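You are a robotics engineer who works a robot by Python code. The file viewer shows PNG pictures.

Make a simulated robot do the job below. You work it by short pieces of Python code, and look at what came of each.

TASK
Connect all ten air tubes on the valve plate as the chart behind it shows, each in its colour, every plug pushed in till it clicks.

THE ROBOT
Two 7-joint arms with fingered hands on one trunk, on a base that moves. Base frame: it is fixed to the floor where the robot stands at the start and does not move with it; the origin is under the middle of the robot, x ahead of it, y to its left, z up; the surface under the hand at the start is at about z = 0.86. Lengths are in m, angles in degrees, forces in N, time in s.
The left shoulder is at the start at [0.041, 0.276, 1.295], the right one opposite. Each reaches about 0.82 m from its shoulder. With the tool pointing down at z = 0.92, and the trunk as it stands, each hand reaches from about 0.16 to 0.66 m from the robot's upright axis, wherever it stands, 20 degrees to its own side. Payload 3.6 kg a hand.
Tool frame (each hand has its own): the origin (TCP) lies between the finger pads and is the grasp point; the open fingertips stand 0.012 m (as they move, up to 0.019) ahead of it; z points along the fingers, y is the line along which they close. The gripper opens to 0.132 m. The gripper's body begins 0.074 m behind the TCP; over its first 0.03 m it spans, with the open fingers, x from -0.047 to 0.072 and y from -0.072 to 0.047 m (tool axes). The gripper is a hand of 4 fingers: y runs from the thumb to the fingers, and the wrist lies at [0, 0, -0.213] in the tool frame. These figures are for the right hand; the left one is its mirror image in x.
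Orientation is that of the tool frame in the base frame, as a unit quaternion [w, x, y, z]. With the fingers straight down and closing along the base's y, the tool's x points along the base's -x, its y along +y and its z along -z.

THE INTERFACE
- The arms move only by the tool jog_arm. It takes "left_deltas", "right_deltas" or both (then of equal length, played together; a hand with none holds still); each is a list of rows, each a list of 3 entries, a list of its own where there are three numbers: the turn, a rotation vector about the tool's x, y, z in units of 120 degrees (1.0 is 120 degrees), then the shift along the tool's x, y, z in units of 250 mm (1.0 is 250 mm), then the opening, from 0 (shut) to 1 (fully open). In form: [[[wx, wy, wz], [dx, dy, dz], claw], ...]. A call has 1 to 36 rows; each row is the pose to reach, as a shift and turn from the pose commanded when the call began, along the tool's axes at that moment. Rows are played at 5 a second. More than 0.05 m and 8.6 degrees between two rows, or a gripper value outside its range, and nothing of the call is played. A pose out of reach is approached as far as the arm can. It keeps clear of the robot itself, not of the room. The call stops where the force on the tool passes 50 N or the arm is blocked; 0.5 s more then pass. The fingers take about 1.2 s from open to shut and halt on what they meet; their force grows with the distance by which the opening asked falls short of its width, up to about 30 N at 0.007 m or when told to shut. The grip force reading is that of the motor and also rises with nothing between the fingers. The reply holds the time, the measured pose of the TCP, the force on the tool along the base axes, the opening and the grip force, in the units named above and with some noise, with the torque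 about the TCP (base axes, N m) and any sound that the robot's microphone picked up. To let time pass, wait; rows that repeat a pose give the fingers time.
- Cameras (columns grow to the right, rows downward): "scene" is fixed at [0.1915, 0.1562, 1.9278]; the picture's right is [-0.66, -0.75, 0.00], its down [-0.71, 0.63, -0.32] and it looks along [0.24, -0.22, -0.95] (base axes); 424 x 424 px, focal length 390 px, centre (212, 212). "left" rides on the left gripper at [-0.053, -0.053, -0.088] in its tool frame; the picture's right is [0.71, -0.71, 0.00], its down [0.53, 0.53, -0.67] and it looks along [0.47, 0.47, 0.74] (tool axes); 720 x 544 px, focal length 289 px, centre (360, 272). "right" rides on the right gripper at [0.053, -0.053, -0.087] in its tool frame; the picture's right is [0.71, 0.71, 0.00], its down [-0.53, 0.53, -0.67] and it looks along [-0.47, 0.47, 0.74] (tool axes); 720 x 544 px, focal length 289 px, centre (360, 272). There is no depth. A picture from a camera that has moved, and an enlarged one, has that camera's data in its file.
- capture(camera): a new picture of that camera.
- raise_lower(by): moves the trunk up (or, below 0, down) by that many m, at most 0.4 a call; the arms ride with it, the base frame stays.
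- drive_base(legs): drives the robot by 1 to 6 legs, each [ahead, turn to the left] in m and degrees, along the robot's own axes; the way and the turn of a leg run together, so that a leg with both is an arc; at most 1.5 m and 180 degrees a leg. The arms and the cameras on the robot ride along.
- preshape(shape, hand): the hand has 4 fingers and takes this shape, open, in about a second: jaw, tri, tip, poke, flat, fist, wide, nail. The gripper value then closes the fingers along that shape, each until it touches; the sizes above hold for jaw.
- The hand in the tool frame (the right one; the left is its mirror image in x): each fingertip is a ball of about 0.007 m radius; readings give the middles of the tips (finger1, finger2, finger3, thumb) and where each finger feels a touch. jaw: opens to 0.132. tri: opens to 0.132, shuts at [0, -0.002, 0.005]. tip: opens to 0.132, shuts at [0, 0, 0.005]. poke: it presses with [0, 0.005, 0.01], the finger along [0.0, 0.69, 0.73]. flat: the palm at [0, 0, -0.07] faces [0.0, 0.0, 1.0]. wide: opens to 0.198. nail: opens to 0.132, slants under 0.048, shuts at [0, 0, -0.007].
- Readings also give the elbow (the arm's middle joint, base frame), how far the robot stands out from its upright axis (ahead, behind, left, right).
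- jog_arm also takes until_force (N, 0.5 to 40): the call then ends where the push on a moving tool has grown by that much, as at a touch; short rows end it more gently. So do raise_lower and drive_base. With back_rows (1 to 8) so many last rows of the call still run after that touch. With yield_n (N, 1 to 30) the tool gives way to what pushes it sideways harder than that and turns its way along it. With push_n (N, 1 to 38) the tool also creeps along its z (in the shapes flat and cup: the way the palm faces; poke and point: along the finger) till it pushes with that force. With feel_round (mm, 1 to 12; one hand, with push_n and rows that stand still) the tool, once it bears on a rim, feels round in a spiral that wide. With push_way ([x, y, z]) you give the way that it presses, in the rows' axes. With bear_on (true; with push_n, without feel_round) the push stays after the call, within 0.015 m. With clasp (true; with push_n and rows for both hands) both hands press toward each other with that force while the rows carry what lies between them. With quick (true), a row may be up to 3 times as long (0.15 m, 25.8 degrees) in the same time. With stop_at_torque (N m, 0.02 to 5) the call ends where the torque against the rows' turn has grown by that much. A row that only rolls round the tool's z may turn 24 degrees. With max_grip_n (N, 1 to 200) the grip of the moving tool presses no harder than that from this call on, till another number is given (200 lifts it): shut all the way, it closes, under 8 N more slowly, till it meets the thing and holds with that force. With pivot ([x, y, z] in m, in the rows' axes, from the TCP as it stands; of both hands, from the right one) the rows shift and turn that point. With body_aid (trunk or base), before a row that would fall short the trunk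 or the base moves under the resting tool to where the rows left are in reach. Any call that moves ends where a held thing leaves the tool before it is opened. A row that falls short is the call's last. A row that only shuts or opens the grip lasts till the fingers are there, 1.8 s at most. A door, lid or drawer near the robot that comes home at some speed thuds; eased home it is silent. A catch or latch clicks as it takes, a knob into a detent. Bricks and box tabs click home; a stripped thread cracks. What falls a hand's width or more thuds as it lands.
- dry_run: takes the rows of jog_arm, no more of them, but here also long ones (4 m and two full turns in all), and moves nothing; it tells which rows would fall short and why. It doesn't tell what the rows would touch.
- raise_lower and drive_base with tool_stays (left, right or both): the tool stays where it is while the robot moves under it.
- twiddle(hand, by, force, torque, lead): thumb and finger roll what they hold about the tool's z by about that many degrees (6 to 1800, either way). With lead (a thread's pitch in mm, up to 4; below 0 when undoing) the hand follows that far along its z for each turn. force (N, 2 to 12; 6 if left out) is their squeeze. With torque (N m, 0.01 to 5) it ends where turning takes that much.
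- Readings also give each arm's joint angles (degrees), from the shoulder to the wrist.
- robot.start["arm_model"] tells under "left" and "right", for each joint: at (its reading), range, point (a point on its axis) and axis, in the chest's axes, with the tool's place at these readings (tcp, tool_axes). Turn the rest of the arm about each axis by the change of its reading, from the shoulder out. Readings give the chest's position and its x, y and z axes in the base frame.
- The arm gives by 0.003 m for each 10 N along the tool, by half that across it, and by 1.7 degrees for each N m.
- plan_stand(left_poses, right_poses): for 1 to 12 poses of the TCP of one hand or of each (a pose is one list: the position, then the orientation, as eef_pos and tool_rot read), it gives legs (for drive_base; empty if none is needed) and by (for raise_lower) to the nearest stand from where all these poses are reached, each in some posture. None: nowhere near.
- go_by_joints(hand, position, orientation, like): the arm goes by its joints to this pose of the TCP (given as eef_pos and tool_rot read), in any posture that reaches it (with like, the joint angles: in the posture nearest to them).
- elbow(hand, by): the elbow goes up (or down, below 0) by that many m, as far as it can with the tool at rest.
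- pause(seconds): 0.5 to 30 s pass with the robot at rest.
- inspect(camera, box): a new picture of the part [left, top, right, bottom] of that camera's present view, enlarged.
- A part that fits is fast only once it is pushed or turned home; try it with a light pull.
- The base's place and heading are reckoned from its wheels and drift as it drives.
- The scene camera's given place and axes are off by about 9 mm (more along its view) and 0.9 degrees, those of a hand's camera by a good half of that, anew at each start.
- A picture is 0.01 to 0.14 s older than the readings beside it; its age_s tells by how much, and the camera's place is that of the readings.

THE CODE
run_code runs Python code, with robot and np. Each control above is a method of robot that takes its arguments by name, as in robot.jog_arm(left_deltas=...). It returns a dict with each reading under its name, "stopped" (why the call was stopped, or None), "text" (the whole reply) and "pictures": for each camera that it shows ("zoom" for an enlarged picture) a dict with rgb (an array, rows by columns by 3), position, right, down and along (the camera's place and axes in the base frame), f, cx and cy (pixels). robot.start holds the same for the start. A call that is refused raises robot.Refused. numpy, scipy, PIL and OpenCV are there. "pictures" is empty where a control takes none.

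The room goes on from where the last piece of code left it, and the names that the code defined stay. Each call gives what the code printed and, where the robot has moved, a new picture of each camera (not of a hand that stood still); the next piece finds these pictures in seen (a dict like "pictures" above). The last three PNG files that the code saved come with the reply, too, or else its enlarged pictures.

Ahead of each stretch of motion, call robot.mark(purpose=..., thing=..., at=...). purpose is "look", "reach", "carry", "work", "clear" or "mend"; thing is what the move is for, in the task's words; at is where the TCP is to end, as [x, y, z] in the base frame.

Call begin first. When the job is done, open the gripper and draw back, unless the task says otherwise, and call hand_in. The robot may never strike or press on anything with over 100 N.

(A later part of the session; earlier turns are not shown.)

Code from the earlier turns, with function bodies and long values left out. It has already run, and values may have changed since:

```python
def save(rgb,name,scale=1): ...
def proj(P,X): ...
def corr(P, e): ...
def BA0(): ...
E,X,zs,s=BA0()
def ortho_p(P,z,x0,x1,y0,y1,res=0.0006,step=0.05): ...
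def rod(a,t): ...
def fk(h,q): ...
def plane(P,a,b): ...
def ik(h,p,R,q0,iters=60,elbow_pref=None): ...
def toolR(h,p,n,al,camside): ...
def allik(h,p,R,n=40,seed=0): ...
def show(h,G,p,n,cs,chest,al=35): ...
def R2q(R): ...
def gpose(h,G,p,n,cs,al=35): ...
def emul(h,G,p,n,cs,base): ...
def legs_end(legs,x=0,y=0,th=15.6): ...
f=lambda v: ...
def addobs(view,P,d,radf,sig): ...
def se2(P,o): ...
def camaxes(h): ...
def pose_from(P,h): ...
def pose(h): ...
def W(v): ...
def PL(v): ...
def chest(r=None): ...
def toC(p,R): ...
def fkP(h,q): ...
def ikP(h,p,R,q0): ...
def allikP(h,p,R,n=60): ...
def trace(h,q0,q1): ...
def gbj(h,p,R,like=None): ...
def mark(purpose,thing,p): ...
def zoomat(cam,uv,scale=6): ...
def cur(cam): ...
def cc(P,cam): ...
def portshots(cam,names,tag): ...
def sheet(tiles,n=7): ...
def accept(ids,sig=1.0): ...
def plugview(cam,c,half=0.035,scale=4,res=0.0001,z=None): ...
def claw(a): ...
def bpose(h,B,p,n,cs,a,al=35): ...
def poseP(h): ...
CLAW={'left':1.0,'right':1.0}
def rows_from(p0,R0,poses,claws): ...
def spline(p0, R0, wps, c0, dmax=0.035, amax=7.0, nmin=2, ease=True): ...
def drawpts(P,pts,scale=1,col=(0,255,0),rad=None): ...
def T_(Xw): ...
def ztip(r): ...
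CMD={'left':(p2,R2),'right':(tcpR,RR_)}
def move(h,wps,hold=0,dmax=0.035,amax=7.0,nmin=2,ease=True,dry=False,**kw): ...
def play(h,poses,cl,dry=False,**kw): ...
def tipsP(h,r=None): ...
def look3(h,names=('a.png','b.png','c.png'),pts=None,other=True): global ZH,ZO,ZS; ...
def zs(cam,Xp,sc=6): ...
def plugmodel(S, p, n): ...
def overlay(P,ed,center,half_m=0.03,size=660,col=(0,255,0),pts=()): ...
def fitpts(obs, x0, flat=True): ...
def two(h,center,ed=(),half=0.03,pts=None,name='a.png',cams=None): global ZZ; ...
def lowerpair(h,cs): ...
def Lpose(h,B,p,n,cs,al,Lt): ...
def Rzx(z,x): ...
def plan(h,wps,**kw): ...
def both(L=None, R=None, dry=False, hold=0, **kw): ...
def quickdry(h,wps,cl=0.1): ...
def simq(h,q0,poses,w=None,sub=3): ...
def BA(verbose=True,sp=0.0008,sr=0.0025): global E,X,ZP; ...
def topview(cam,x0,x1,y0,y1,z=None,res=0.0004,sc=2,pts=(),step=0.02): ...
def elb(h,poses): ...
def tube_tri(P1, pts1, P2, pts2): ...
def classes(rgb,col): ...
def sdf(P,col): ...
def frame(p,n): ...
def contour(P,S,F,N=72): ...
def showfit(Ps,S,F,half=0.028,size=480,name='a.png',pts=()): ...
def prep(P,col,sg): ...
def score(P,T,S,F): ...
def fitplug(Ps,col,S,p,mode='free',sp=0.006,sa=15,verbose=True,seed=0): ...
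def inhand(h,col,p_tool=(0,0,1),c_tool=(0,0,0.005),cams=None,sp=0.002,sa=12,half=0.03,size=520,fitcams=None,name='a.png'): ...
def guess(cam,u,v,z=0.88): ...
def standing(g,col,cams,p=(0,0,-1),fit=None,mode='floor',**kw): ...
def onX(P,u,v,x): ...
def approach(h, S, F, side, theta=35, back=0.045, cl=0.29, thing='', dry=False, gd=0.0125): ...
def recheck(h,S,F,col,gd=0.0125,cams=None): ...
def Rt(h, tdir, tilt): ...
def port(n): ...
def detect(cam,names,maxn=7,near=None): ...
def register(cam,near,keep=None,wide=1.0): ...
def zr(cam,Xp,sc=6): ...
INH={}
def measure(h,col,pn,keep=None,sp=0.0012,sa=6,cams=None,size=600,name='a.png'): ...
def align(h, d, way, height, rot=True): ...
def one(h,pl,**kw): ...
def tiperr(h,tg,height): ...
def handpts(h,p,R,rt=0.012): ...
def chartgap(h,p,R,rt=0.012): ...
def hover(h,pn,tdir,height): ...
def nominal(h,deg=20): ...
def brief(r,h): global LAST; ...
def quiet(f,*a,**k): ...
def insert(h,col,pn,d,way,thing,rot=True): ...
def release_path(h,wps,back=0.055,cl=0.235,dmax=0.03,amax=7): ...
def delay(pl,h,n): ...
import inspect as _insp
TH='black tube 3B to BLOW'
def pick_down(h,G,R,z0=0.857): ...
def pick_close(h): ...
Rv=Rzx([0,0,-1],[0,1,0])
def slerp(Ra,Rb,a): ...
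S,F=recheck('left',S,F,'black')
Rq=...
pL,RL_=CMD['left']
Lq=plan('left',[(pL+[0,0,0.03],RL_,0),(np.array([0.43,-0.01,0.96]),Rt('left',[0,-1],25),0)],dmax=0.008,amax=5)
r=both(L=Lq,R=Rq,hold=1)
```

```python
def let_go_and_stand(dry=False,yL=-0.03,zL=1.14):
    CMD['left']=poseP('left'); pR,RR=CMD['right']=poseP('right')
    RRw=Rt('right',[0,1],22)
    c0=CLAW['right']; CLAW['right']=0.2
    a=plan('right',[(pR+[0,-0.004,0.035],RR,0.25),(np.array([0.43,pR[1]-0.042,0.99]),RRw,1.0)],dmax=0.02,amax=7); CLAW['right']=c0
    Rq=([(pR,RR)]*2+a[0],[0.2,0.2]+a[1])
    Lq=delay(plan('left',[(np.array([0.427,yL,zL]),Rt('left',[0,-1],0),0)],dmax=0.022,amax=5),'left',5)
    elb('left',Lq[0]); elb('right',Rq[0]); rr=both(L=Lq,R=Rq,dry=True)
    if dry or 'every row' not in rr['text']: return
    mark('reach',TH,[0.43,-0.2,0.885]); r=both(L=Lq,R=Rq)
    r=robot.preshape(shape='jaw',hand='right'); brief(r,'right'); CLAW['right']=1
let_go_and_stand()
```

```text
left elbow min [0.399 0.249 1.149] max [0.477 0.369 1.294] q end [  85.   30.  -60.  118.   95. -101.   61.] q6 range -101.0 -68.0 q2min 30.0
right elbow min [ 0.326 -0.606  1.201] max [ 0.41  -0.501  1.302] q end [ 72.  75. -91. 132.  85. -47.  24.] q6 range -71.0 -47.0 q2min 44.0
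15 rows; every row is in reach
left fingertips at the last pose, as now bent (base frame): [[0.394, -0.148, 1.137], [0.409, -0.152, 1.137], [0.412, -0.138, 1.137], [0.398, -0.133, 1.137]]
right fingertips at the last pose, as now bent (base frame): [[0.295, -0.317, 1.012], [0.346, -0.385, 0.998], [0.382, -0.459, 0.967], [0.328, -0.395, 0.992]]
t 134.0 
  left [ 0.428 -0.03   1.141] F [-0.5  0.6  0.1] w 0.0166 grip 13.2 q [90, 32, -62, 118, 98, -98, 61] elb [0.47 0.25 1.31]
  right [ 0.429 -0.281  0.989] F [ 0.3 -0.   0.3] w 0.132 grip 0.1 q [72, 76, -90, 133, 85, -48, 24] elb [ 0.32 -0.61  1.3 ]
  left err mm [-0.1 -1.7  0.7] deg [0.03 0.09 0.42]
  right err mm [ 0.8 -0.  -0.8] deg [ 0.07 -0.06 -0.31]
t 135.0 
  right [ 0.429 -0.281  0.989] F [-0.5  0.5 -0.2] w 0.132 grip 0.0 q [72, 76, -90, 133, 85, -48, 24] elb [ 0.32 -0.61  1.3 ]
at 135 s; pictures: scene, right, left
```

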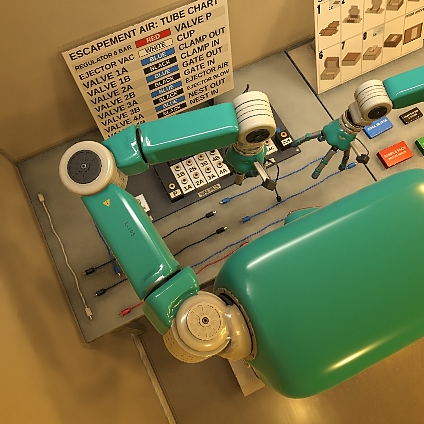

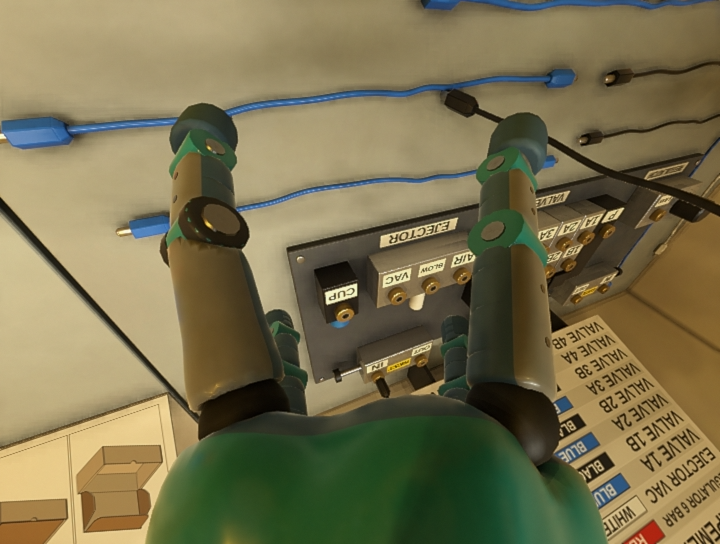

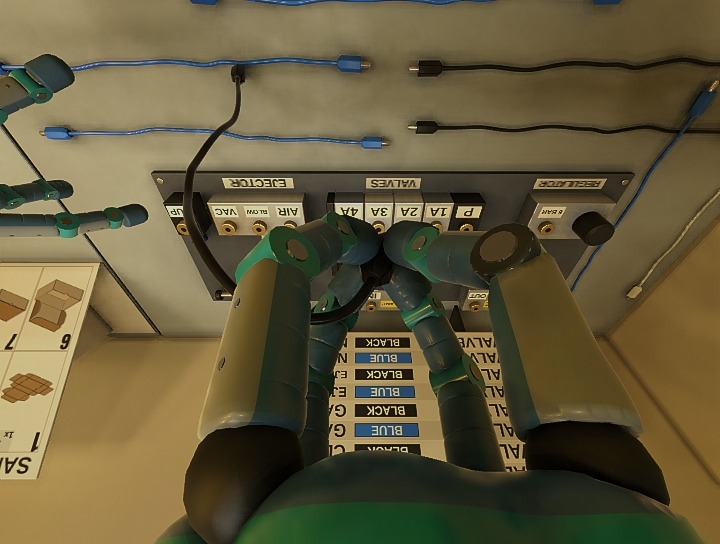

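```python
g=guess('right',460,103); print(g, guess('left',238,73))
S,F=standing(g,'black',('right','left'),(-0.2,-0.3,-1))
save(topview('right',0.36,0.50,-0.28,-0.08),'b.png')
```

```text
[ 0.3986 -0.16    0.88  ] [ 0.3978 -0.1612  0.88  ]
score 159 shoulder [ 0.3978 -0.1608  0.8702] way [-0.1014 -0.1404 -0.9849] tip [ 0.3968 -0.1622  0.8604]
at 135 s; pictures: a.png, b.png
```

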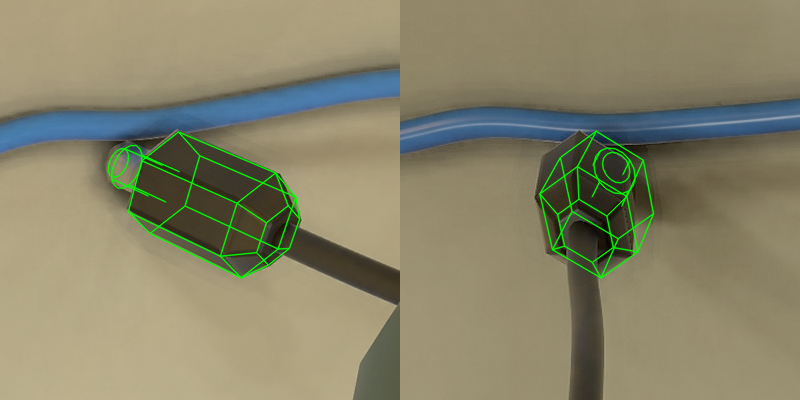

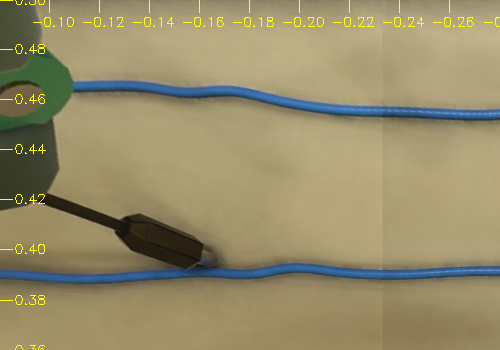

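```python
r=approach('right',S,F,[0.1,1,0],theta=35,thing=TH,gd=0.013)
if r: S,F=recheck('right',S,F,'black')
```

```text
right elbow min [ 0.33  -0.604  1.182] max [ 0.386 -0.526  1.297] q end [ 59.  48. -92. 122.  59. -45.  51.] q6 range -47.0 -45.0 q2min 48.0
tool z [-0.0341  0.45   -0.8924]
14 rows; every row is in reach
right fingertips at the last pose, as now bent (base frame): [[0.313, -0.202, 0.906], [0.406, -0.237, 0.9], [0.368, -0.317, 0.854], [0.275, -0.284, 0.864]]
t 138.5 
  right [ 0.397 -0.161  0.887] F [-0.6 -0.6  0.8] w 0.0387 grip 0.2 q [60, 49, -93, 123, 59, -45, 52] elb [ 0.39 -0.53  1.19]
  right err mm [-2.1 -0.8 -1.6] deg [0.17 0.25 0.18]
[[0.0257, 0.0002, 0.0055], [0.0, 0.026, 0.0065], [-0.0253, 0.0, 0.0057], [0.0004, -0.0253, 0.0051]]
score 111 shoulder [ 0.3973 -0.1614  0.8702] way [-0.0601 -0.1783 -0.9821] tip [ 0.3967 -0.1632  0.8604]
grasp point in tool [0.2 1.4 4.3] angle 37.2
at 139 s; pictures: scene, right, a.png
```

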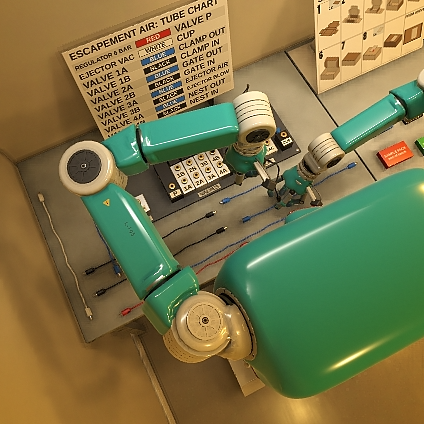

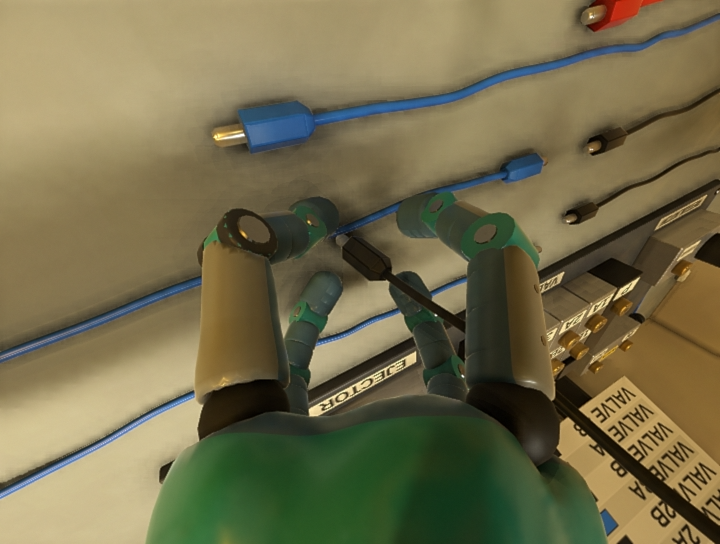

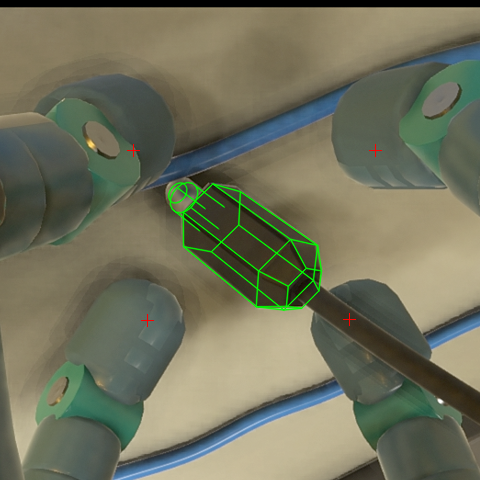

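```python
r=both(R=([CMD['right']]*4,[0.2,0.12,0,0]),max_grip_n=13)
print(r['right_fingertips'])
INH['left']=nominal('left',20); INH['right']=nominal('right',21)
CMD['left']=poseP('left'); CMD['right']=poseP('right')
hp,hR=hover('left','3B',[0.15,-1],0.028)
Lq=plan('left',[(np.array([0.53,-0.02,1.07]),slerp(CMD['left'][1],hR,0.6),0),(hp+[-0.005,0,0.03],hR,0),(hp,hR,0)],dmax=0.02,amax=5)
RRo=Rt('right',[0.2,1],28)
pR,RR=CMD['right']
Rq=plan('right',[(pR+[0.005,-0.005,0.05],RR,0),(np.array([0.47,-0.2,1.0]),RRo,0),(np.array([0.555,-0.205,1.02]),RRo,0)],dmax=0.018,amax=5)
print(hp,len(Lq[0]),len(Rq[0])); elb('left',Lq[0]); elb('right',Rq[0]); both(L=Lq,R=Rq,dry=True)
```

```text
t 140.6 
  right [ 0.398 -0.162  0.887] F [-0.8  0.3 -0.6] w 0.0174 grip 13.3 q [60, 49, -93, 123, 59, -45, 52] elb [ 0.39 -0.53  1.18]
  right err mm [-2.  -1.2 -0.4] deg [0.16 0.16 0.15]
[[0.0092, -0.0004, 0.0032], [-0.0001, 0.0099, 0.0029], [-0.0106, 0.0, 0.0032], [-0.0001, -0.0121, 0.003]]
[ 0.6088 -0.0126  0.9639] 15 15
left elbow min [0.447 0.257 1.188] max [0.475 0.311 1.309] q end [ 64.  35. -67.  87.  79. -68.  26.] q6 range -96.0 -68.0 q2min 33.0
right elbow min [ 0.376 -0.564  1.191] max [ 0.394 -0.528  1.284] q end [ 75.  58. -83. 109.  93. -48.  28.] q6 range -48.0 -45.0 q2min 49.0
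15 rows; every row is in reach
left fingertips at the last pose, as now bent (base frame): [[0.575, -0.181, 0.963], [0.591, -0.183, 0.963], [0.592, -0.169, 0.958], [0.577, -0.166, 0.958]]
right fingertips at the last pose, as now bent (base frame): [[0.478, -0.336, 1.021], [0.49, -0.343, 1.021], [0.485, -0.355, 1.014], [0.47, -0.348, 1.014]]
at 141 s; pictures: scene, right
```

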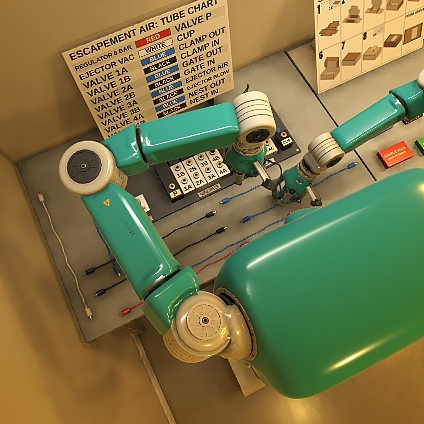

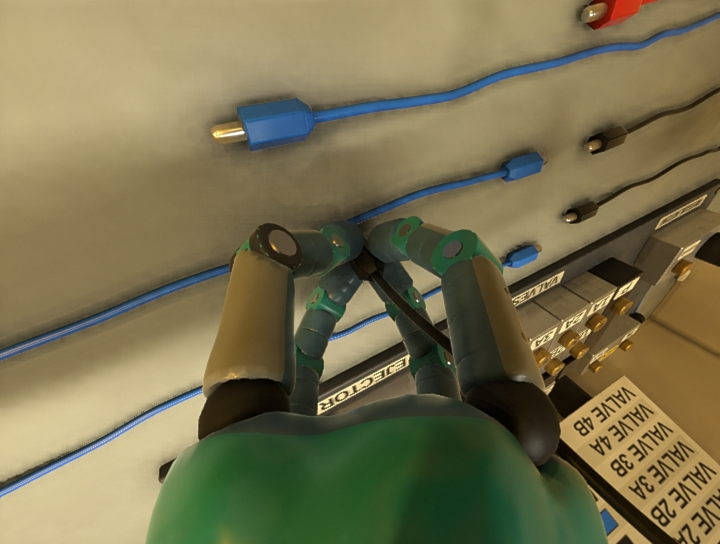

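```python
mark('carry',TH,hp)
r=both(L=Lq,R=Rq,hold=1)
d,way,S=measure('left','black','3B',sp=0.002,sa=9)
```

```text
t 144.3 
  left [ 0.611 -0.01   0.962] F [-0.6  0.6  0.1] w 0.0165 grip 12.7 q [64, 35, -66, 87, 78, -69, 26] elb [0.44 0.31 1.18]
  right [ 0.557 -0.204  1.022] F [-0.2 -0.5 -0.4] w 0.0174 grip 12.7 q [75, 58, -81, 110, 94, -50, 28] elb [ 0.39 -0.55  1.28]
  left err mm [ 1.8  0.9 -1.3] deg [ 0.17 -0.17  0.01]
  right err mm [2.3 2.1 1.5] deg [ 0.08 -0.02  0.2 ]
left ports ['3B', '2B', '4A', '2A', '1B', '1A', 'CIN'] dv [ 0.5 -0.9 -0.4] [0.12 0.02 0.08] res 0.06
right ports ['3B', '2B', '3A', '4A', '2A', '1B', '1A'] dv [-1.6  0.5 -1.4] [ 0.03 -0.03 -0.08] res 0.09
score 105 shoulder [ 0.61   -0.0127  0.9466] way [ 0.008  -0.016  -0.9998] tip [ 0.61   -0.0128  0.9366]
tip-port mm [ 1.   0.9 27.5] lean deg [ 0.5 -0.9] in tool [ 3.  -2.7 14.9] [ 0.231 -0.225  0.947]
at 144 s; pictures: scene, right, left, a.png
```

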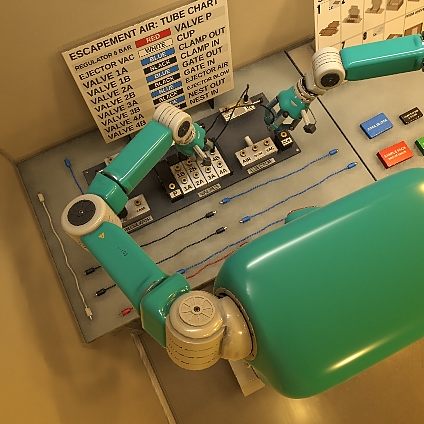

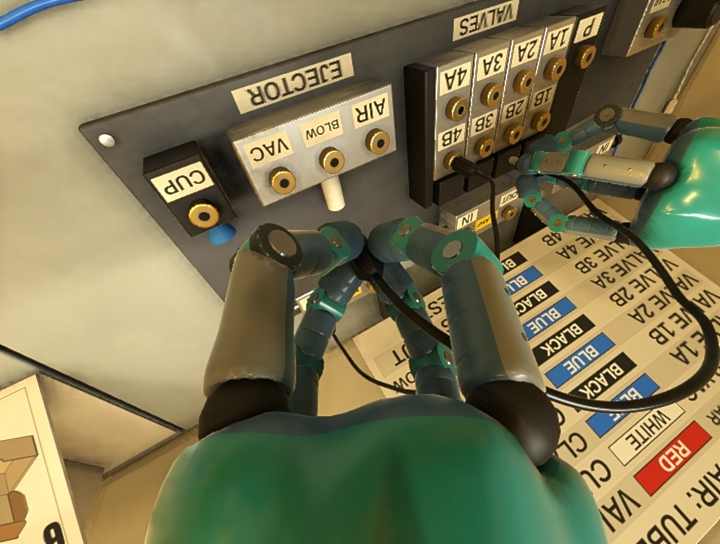

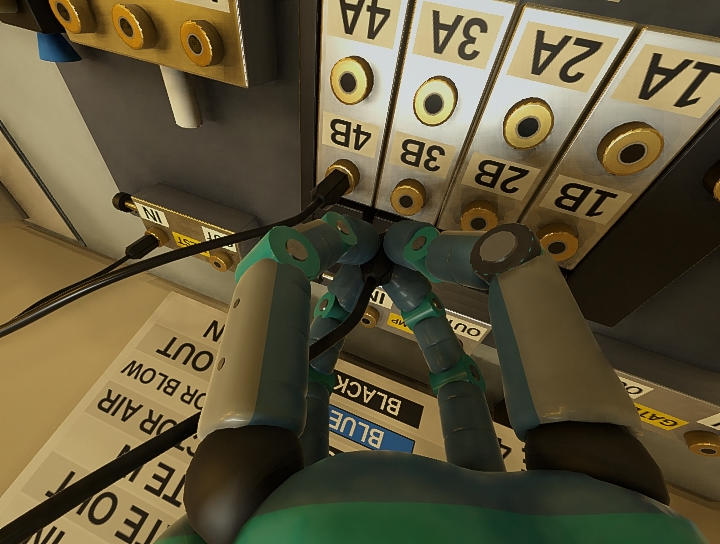

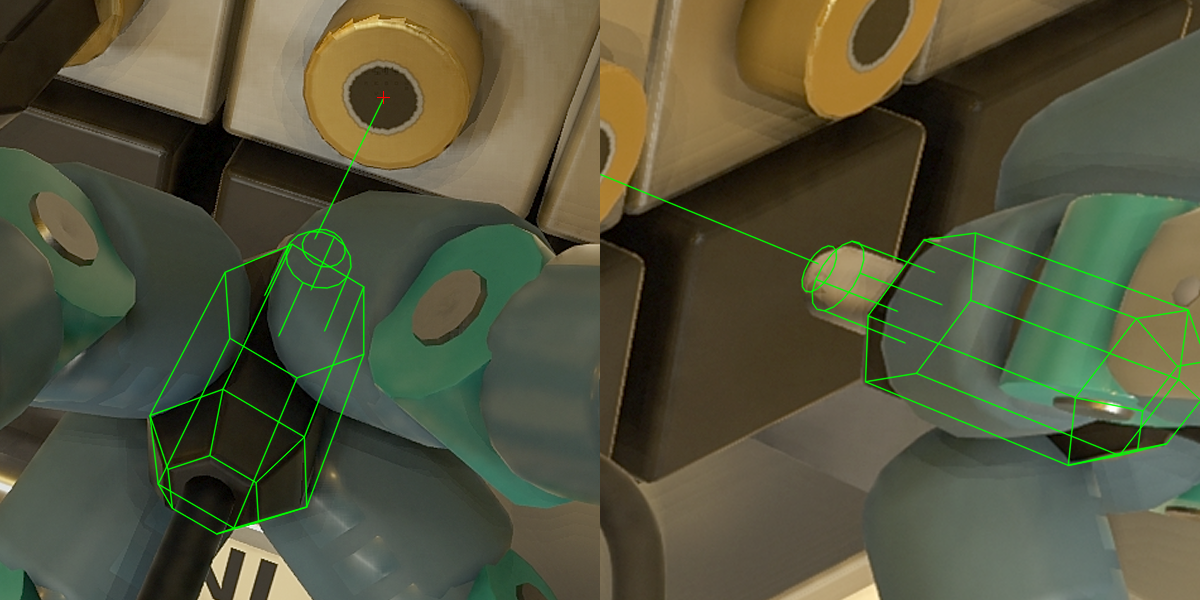

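```python
ok=insert('left','black','3B',d,way,TH)
```

```text
t 146.0 
  left [ 0.611 -0.011  0.939] F [-0.6 -0.3  0.2] w 0.0165 grip 12.7 q [63, 33, -67, 84, 77, -68, 24] elb [0.45 0.3  1.17]
  left err mm [0.1 0.8 0.4] deg [-0.02  0.51 -0.12]
tip-port mm [0.5 1.4 3.2] lean deg [-0.1 -0.2] in tool [ 3.4 -2.4 15.3] [ 0.232 -0.219  0.948]
t 146.9 
  left [ 0.609 -0.012  0.939] F [ 0.6  0.1 -0.2] w 0.0165 grip 13.1 q [63, 33, -67, 84, 77, -68, 25] elb [0.45 0.3  1.17]
  left err mm [-0.8  0.6  0.4] deg [-0.11  0.5  -0.12]
tip-port by arm mm [-0.9  0.1  2.7]
t 147.8 
  left [ 0.609 -0.012  0.939] F [0.3 0.1 0.4] w 0.0165 grip 13.2 q [63, 33, -67, 84, 77, -68, 25] elb [0.45 0.3  1.17]
  left err mm [-1.4  0.8  0.7] deg [-0.11  0.51 -0.1 ]
tip-port by arm mm [-0.9  0.2  2.6]
t 148.7 
  left [ 0.61  -0.013  0.937] F [ 0.  -0.5 -0.8] w 0.0165 grip 13.1 q [63, 32, -67, 84, 77, -68, 24] elb [0.44 0.3  1.18]
  left err mm [-0.9 -0.6  0.7] deg [-0.09  0.35 -0.05]
tip-port by arm mm [ 0.2 -1.3  2.4]
t 149.8 
  left [ 0.609 -0.012  0.935] F [0.2 0.9 2.6] w 0.0164 grip 12.9 q [62, 32, -67, 84, 76, -68, 24] elb [0.45 0.3  1.17]
  left err mm [-1.5 -0.3  3. ] deg [-0.06  0.39 -0.17]
tip-port by arm mm [-0.5 -0.3 -1.2]
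not entered
at 150 s; pictures: scene, left, b.png
```

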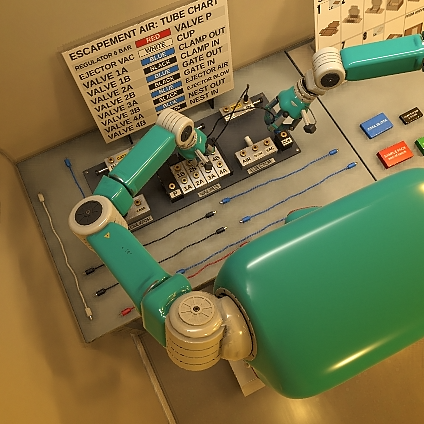

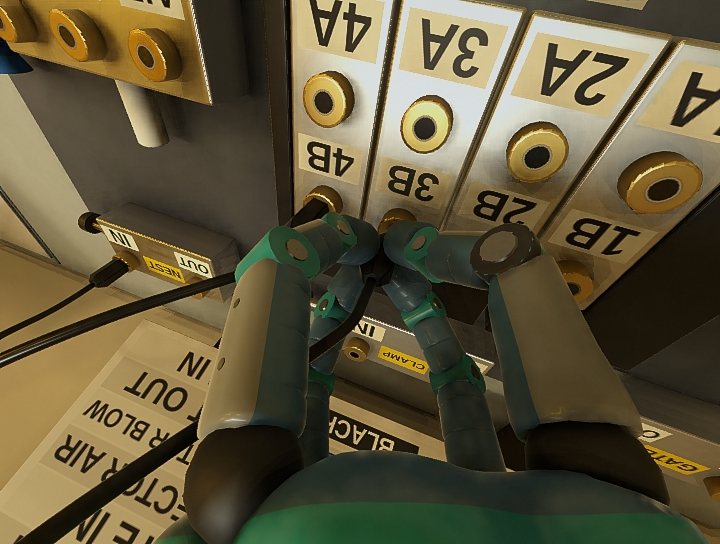

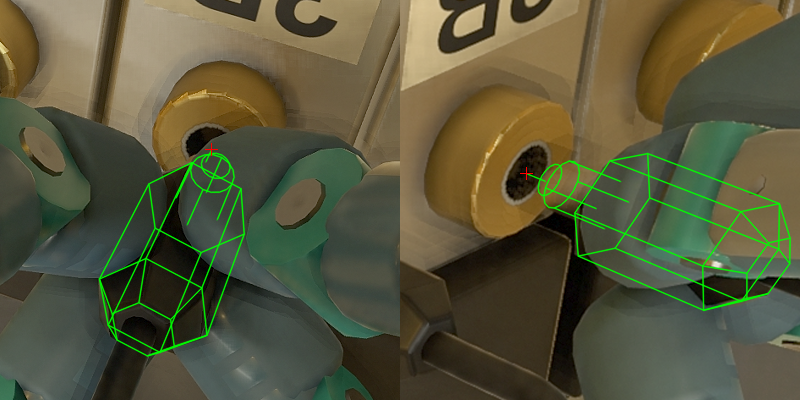

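```python
d,way,S=measure('left','black','3B',sp=0.0008,sa=3)
```

```text
left ports ['3A', '4A', '2A', '1A', 'CIN', 'AIR', 'BLOW'] dv [ 0.4 -0.8  0.1] [0.04 0.04 0.  ] res 0.05
right ports ['3A', '4A', '2A', '1A', 'P', 'AIR', 'COUT'] dv [-1.6  0.6 -1.5] [ 0.06 -0.03 -0.1 ] res 0.05
score 93 shoulder [ 0.6096 -0.015   0.9174] way [ 0.0198 -0.0133 -0.9997] tip [ 0.6098 -0.0151  0.9074]
tip-port mm [ 0.7 -1.3 -1.7] lean deg [ 1.1 -0.8] in tool [ 3.6 -1.8 15.5] [ 0.237 -0.198  0.951]
at 150 s; pictures: a.png
```

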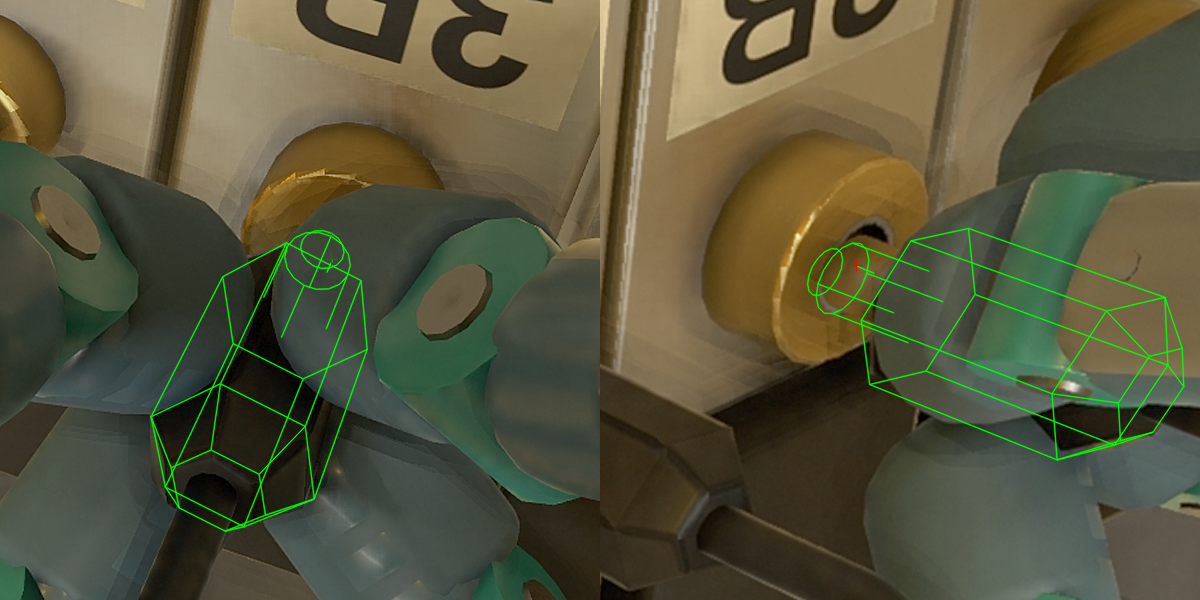

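```python
P=zr('right',port('3B'),6); u=proj(P,X['3B']).astype(int); a=P['rgb'][max(0,u[1]-90):u[1]+90,max(0,u[0]-90):u[0]+90]; save(a,'a.png',4)
for ax in np.eye(3): print(proj(P,X['3B']+W(ax)*0.001)-proj(P,X['3B']))
```

```text
[-0.9603  6.0379]
[ 4.7488 -2.1956]
[4.7202 1.9323]
at 150 s; pictures: a.png
```

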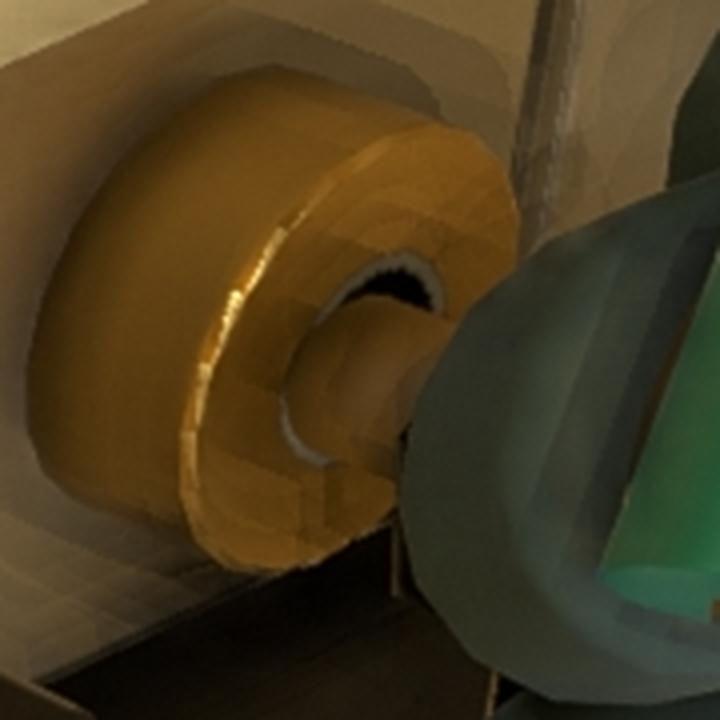

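```python
h='left'; pa,Ra=poseP(h); p,R=CMD[h]
t0=pa+[-0.0003,0.0010,-0.0025]
rows=[(t0,R)]+[(t0-[0,0,0.0125*i/5],R) for i in range(1,6)]
r=one(h,(rows,[0]*len(rows)),until_force=16)
print(r['text'][:300]); print((poseP(h)[0]-pa)*1000)
```

```text
t 151.5 
  left [ 0.609 -0.011  0.926] F [ 2.8  2.1 10.2] w 0.0176 grip 13.0 q [62, 32, -67, 84, 76, -67, 24] elb [0.44 0.3  1.17]
  left err mm [-0.6  0.4  6.3] deg [-0.15 -0.02 -0.05]
time_s: 151.5
left_eef_pos: [0.5839, -0.1749, 0.9265]
left_tool_rot: [0.148, 0.933, 0.32, -0.074]
left_wrist_force: [3.3, 1.3, 10.2]
left_torque: [0.03, -0.08, 0.04]
left_width: 0.0176
left_gripper_force: 13.0
left_shape: jaw
left_fingertips: [[-0.0104, -0.0004, 0.0026], [-0.0002, 0.011, 0.0019], [0
[-0.7979  1.3208 -9.2524]
at 152 s; pictures: scene, left
```

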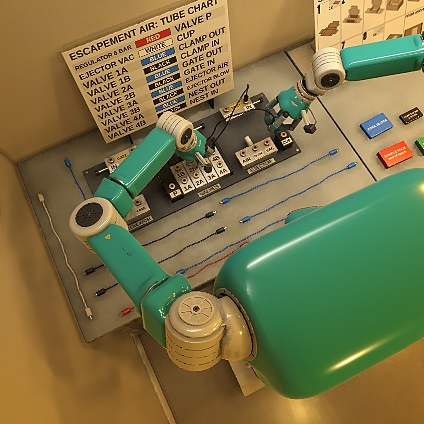

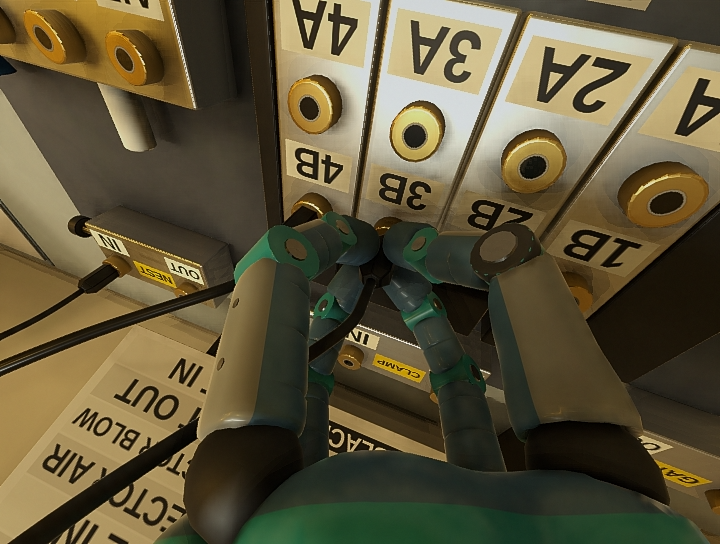

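```python
print([l for l in r['text'].split('\n') if 'heard' in l or 'touch' in l or 'fingertips' in l])
d,way,S=measure('left','black','3B',sp=0.0015,sa=3)
```

```text
['left_fingertips: [[-0.0104, -0.0004, 0.0026], [-0.0002, 0.011, 0.0019], [0.0094, 0.0006, 0.0035], [0.0005, -0.0105, 0.0033]]', 'left_touch: [[-0.0069, 0.0006, 0.0021], [-0.0013, 0.007, 0.0014], [0.0075, -0.0024, 0.0049], [0.0009, -0.0066, 0.0031]]', 'right_fingertips: [[0.0092, -0.0004, 0.0032], [-0.0001, 0.0099, 0.0029], [-0.0106, 0.0, 0.0032], [-0.0001, -0.0121, 0.003]]', 'right_touch: [[0.0071, 0.0014, 0.0017], [0.0006, 0.0054, 0.0021], [-0.0082, -0.0016, 0.0043], [-0.0011, -0.0079, 0.0036]]']
left ports ['3A', '4A', '2A', '1A', 'CIN', 'AIR', 'BLOW'] dv [ 0.5  0.3 -0.9] [0.06 0.03 0.06] res 0.05
right ports ['3A', '4A', '2A', '1A', 'P', 'AIR', 'COUT'] dv [-1.7  0.6 -1.4] [ 0.06 -0.02 -0.1 ] res 0.05
score 93 shoulder [ 0.6092 -0.013   0.9101] way [ 0.0429 -0.012  -0.999 ] tip [ 0.6096 -0.0131  0.9001]
tip-port mm [ 0.6  0.7 -9. ] lean deg [ 2.5 -0.7] in tool [ 3.8 -1.5 14.8] [ 0.249 -0.186  0.951]
at 152 s; pictures: a.png
```

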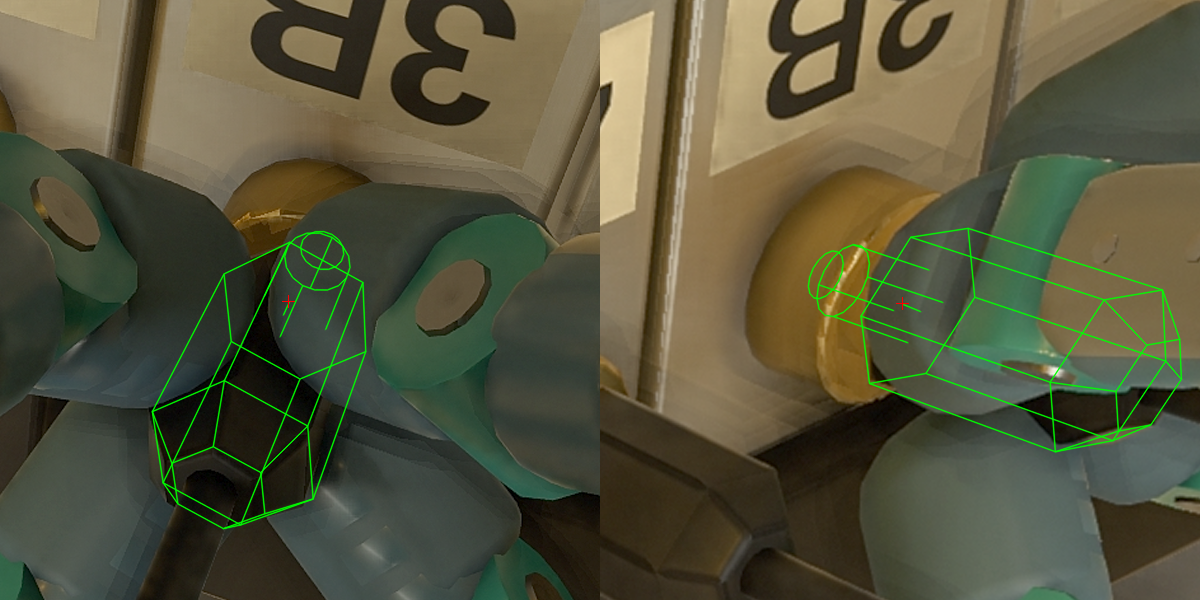

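```python
p,R=CMD['left']
r=one('left',([(p+[0.0004*i/2,0.0003*i/2,-0.002*i],R) for i in (1,2)],[0,0]),until_force=14)
print('snap' in r['text'])
```

```text
t 152.5  heard: snap
  left [ 0.61  -0.011  0.923] F [ 1.6  2.1 12.2] w 0.0176 grip 13.1 q [62, 32, -69, 83, 76, -65, 24] elb [0.45 0.3  1.17]
  left err mm [-0.6  0.3  8.1] deg [-0.28  0.12 -0.08]
True
at 153 s; pictures: scene
```

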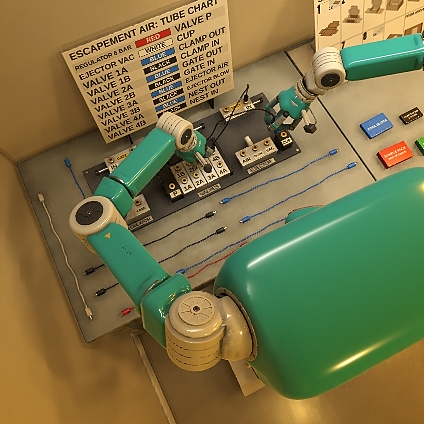

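```python
def insert(h,col,pn,d,way,thing,rot=True):
    mark('work',thing,align(h,d,way,-0.010)[0])
    CMD[h]=poseP(h); tg=align(h,d,way,0.0035,rot)
    if np.linalg.norm(tg[0]-CMD[h][0])>0.004:
        r=one(h,plan(h,[tg],dmax=0.008,amax=2.5),hold=1)
        if r['stopped']: return False
        (d,way,S),txt=quiet(measure,h,col,pn,sp=0.0008,sa=3,size=400,name='b.png'); print(txt.split('\n')[-2])
    tg=align(h,d,way,0.0,rot=False); e=d.copy()
    if abs(e[2]-0.003)>0.0035 or np.linalg.norm(e[:2])>0.0045: print('unexpected'); return False
    for k,gain in enumerate((0.8,0.6)):
        if np.linalg.norm(e[:2])<0.00115: break
        p,R=CMD[h]; r=one(h,([(p-[gain*e[0],gain*e[1],max(e[2]-0.0015,0)*0.6],R)]*2,[0,0])); e=tiperr(h,tg,0)
    p,R=CMD[h]; dz=e[2]+0.005; n=int(np.ceil(dz/0.002))
    r=one(h,([(p-[0.7*e[0],0.7*e[1],dz*i/n],R) for i in range(1,n+1)],[0]*n),until_force=5); e=tiperr(h,tg,0)
    if e[2]>-0.0018: print('not entered'); return False
    if r['stopped']: CMD[h]=poseP(h)
    return home(h,e[2],tg)
def home(h,ez,tg=None):
    p,R=CMD[h]; dz=0.0205+ez-(poseP(h)[0][2]-p[2]); n=int(np.ceil(dz/0.0025))
    r=one(h,([(p-[0,0,dz*i/n],R) for i in range(1,n+1)],[0]*n),until_force=20)
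    if tg: e=tiperr(h,tg,0)
    ok='snap' in r['text']; print('SNAP' if ok else 'no snap'); return ok
CMD['right']=poseP('right')
hp,hR=hover('right','BLOW',[0.2,1],0.028)
Rq=plan('right',[(hp+[0,-0.003,0.025],hR,0),(hp,hR,0)],dmax=0.012,amax=4)
Lq=release_path('left',[(np.array([0.555,0.04,1.02]),Rt('left',[0.1,-1],28),0.235)],dmax=0.025)
print(hp,len(Lq[0]),len(Rq[0])); elb('left',Lq[0]); elb('right',Rq[0])
rr=both(L=Lq,R=delay(Rq,'right',4),dry=True)
if 'every row' in rr['text']:
    mark('carry',TH,hp); r=both(L=Lq,R=delay(Rq,'right',4),hold=1)
    d,way,S=measure('right','black','BLOW',sp=0.002,sa=9)
```

```text
[ 0.5629 -0.1709  0.9639] 10 8
left elbow min [0.406 0.297 1.169] max [0.444 0.393 1.204] q end [ 58.  52. -59. 109.  84. -66.  26.] q6 range -70.0 -66.0 q2min 32.0
right elbow min [ 0.399 -0.538  1.255] max [ 0.427 -0.492  1.28 ] q end [ 75.  46. -87. 101.  86. -51.  34.] q6 range -53.0 -50.0 q2min 46.0
12 rows; every row is in reach
left fingertips at the last pose, as now bent (base frame): [[0.536, -0.115, 1.023], [0.551, -0.118, 1.022], [0.553, -0.105, 1.016], [0.539, -0.103, 1.015]]
right fingertips at the last pose, as now bent (base frame): [[0.494, -0.307, 0.961], [0.507, -0.314, 0.961], [0.501, -0.326, 0.956], [0.486, -0.319, 0.956]]
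t 156.3 
  left [0.554 0.042 1.022] F [-0.4 -0.   0.1] w 0.0314 grip 0.0 q [58, 52, -58, 110, 85, -67, 26] elb [0.4 0.4 1.2]
  right [ 0.564 -0.171  0.963] F [ 0.3 -0.6 -0.1] w 0.0175 grip 12.9 q [75, 46, -86, 101, 85, -52, 34] elb [ 0.43 -0.49  1.25]
  left err mm [-1.5  0.5  2.9] deg [-0.05  0.3  -0.26]
  right err mm [ 1.5 -0.7 -1.7] deg [ 0.08 -0.14 -0.08]
right ports ['BLOW', 'AIR', 'CUP', '4A', '3A', 'NOUT', '2A'] dv [-0.9 -0.1 -0.9] [-0.05 -0.03 -0.01] res 0.03
left ports ['BLOW', 'VAC', 'AIR', '4A', '3A', '2A', '1A'] dv [ 0.5 -0.7 -0.5] [0.09 0.09 0.06] res 0.03
score 110 shoulder [ 0.5625 -0.1728  0.946 ] way [-0.0474 -0.0539 -0.9974] tip [ 0.562  -0.1734  0.9361]
tip-port mm [-1.1 -3.7 26.9] lean deg [-2.7 -3.1] in tool [-3.7 -5.2 15.2] [-0.267 -0.322  0.908]
at 156 s; pictures: scene, right, left, a.png
```

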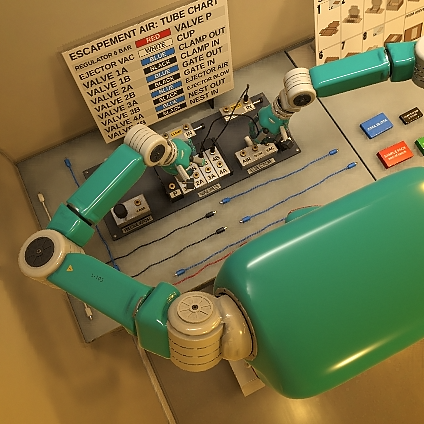

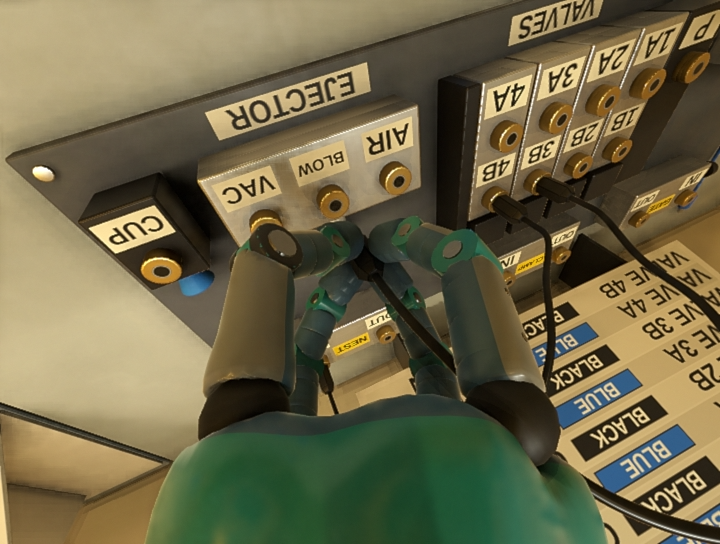

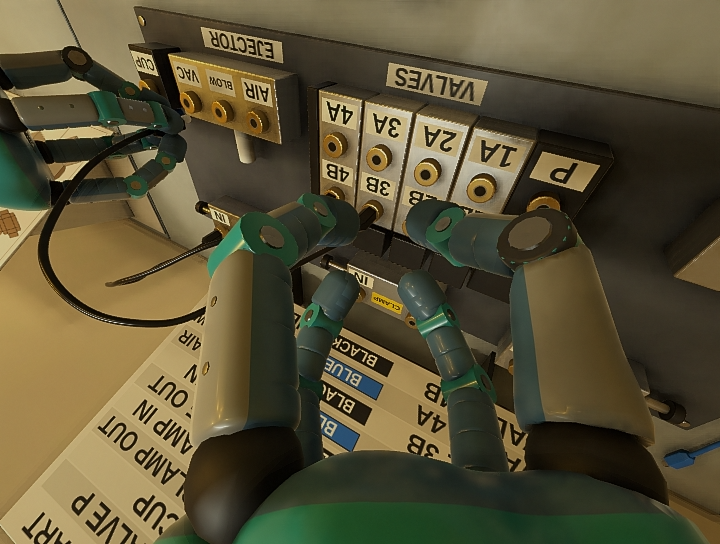

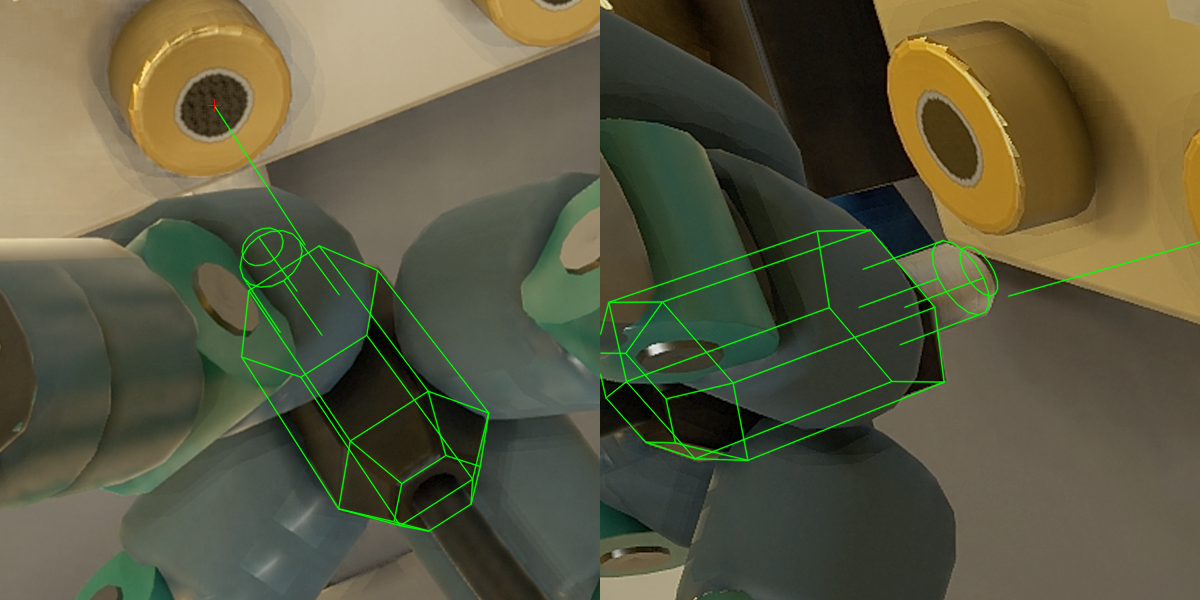

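```python
ok=insert('right','black','BLOW',d,way,TH)
```

```text
t 158.0 
  right [ 0.564 -0.168  0.939] F [ 0.1  0.1 -1.1] w 0.0175 grip 13.3 q [71, 46, -87, 101, 80, -46, 35] elb [ 0.42 -0.5   1.23]
  right err mm [1.1 1.9 0.2] deg [ 0.    0.17 -0.05]
tip-port mm [-0.1  0.9  3.8] lean deg [0.7 1.2] in tool [-3.6 -4.8 15.2] [-0.264 -0.299  0.917]
t 159.5 
  right [ 0.565 -0.17   0.93 ] F [ 0.3 -2.1  4.3] w 0.0176 grip 13.4 q [71, 45, -89, 100, 80, -44, 35] elb [ 0.42 -0.5   1.23]
  right err mm [ 0.1 -0.4  0.4] deg [ 0.18  0.17 -0.1 ]
tip-port by arm mm [-1.  -2.  -4.8]
t 161.3  heard: snap
  right [ 0.565 -0.17   0.923] F [-1.7 -0.8 19. ] w 0.0188 grip 13.4 q [70, 45, -89, 99, 79, -43, 34] elb [ 0.42 -0.49  1.23]
  right err mm [-0.2  1.   9.3] deg [ 0.4  -0.27 -0.09]
tip-port by arm mm [ -1.1  -0.5 -11.2]
SNAP
at 161 s; pictures: scene, right, b.png
```

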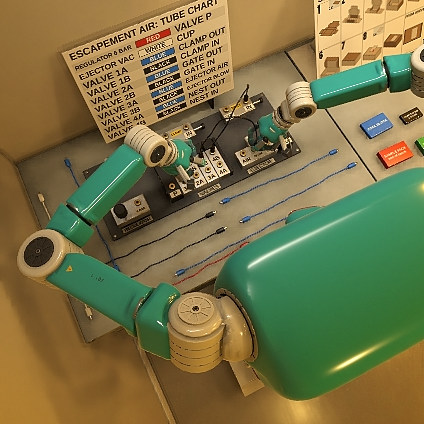

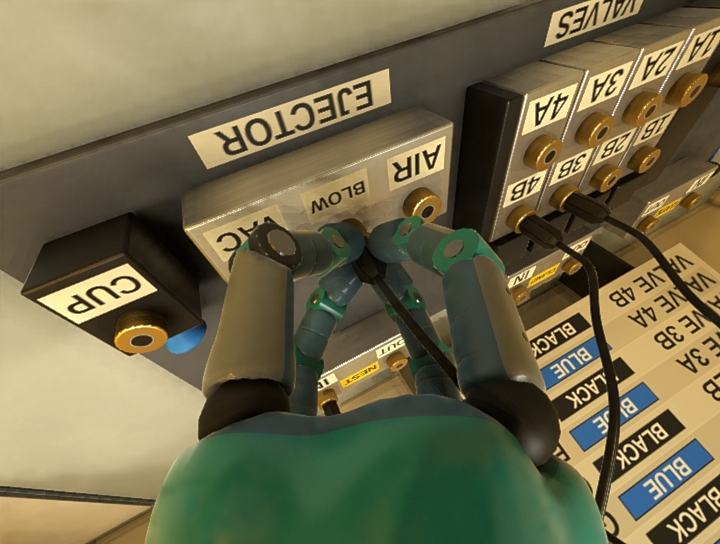

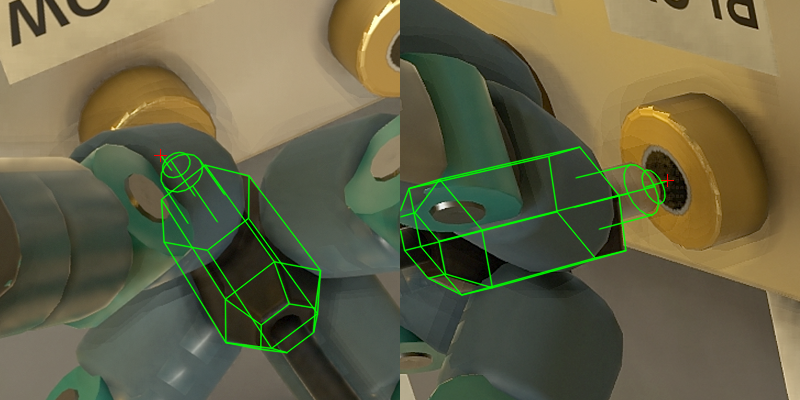

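```python
src=_insp.getsource(home).replace('0.0205','0.0192'); exec(src)
save(topview('scene',0.28,0.80,-0.70,0.05,res=0.0008,sc=4,step=0.05),'a.png')
```

```text
at 161 s; pictures: a.png
```

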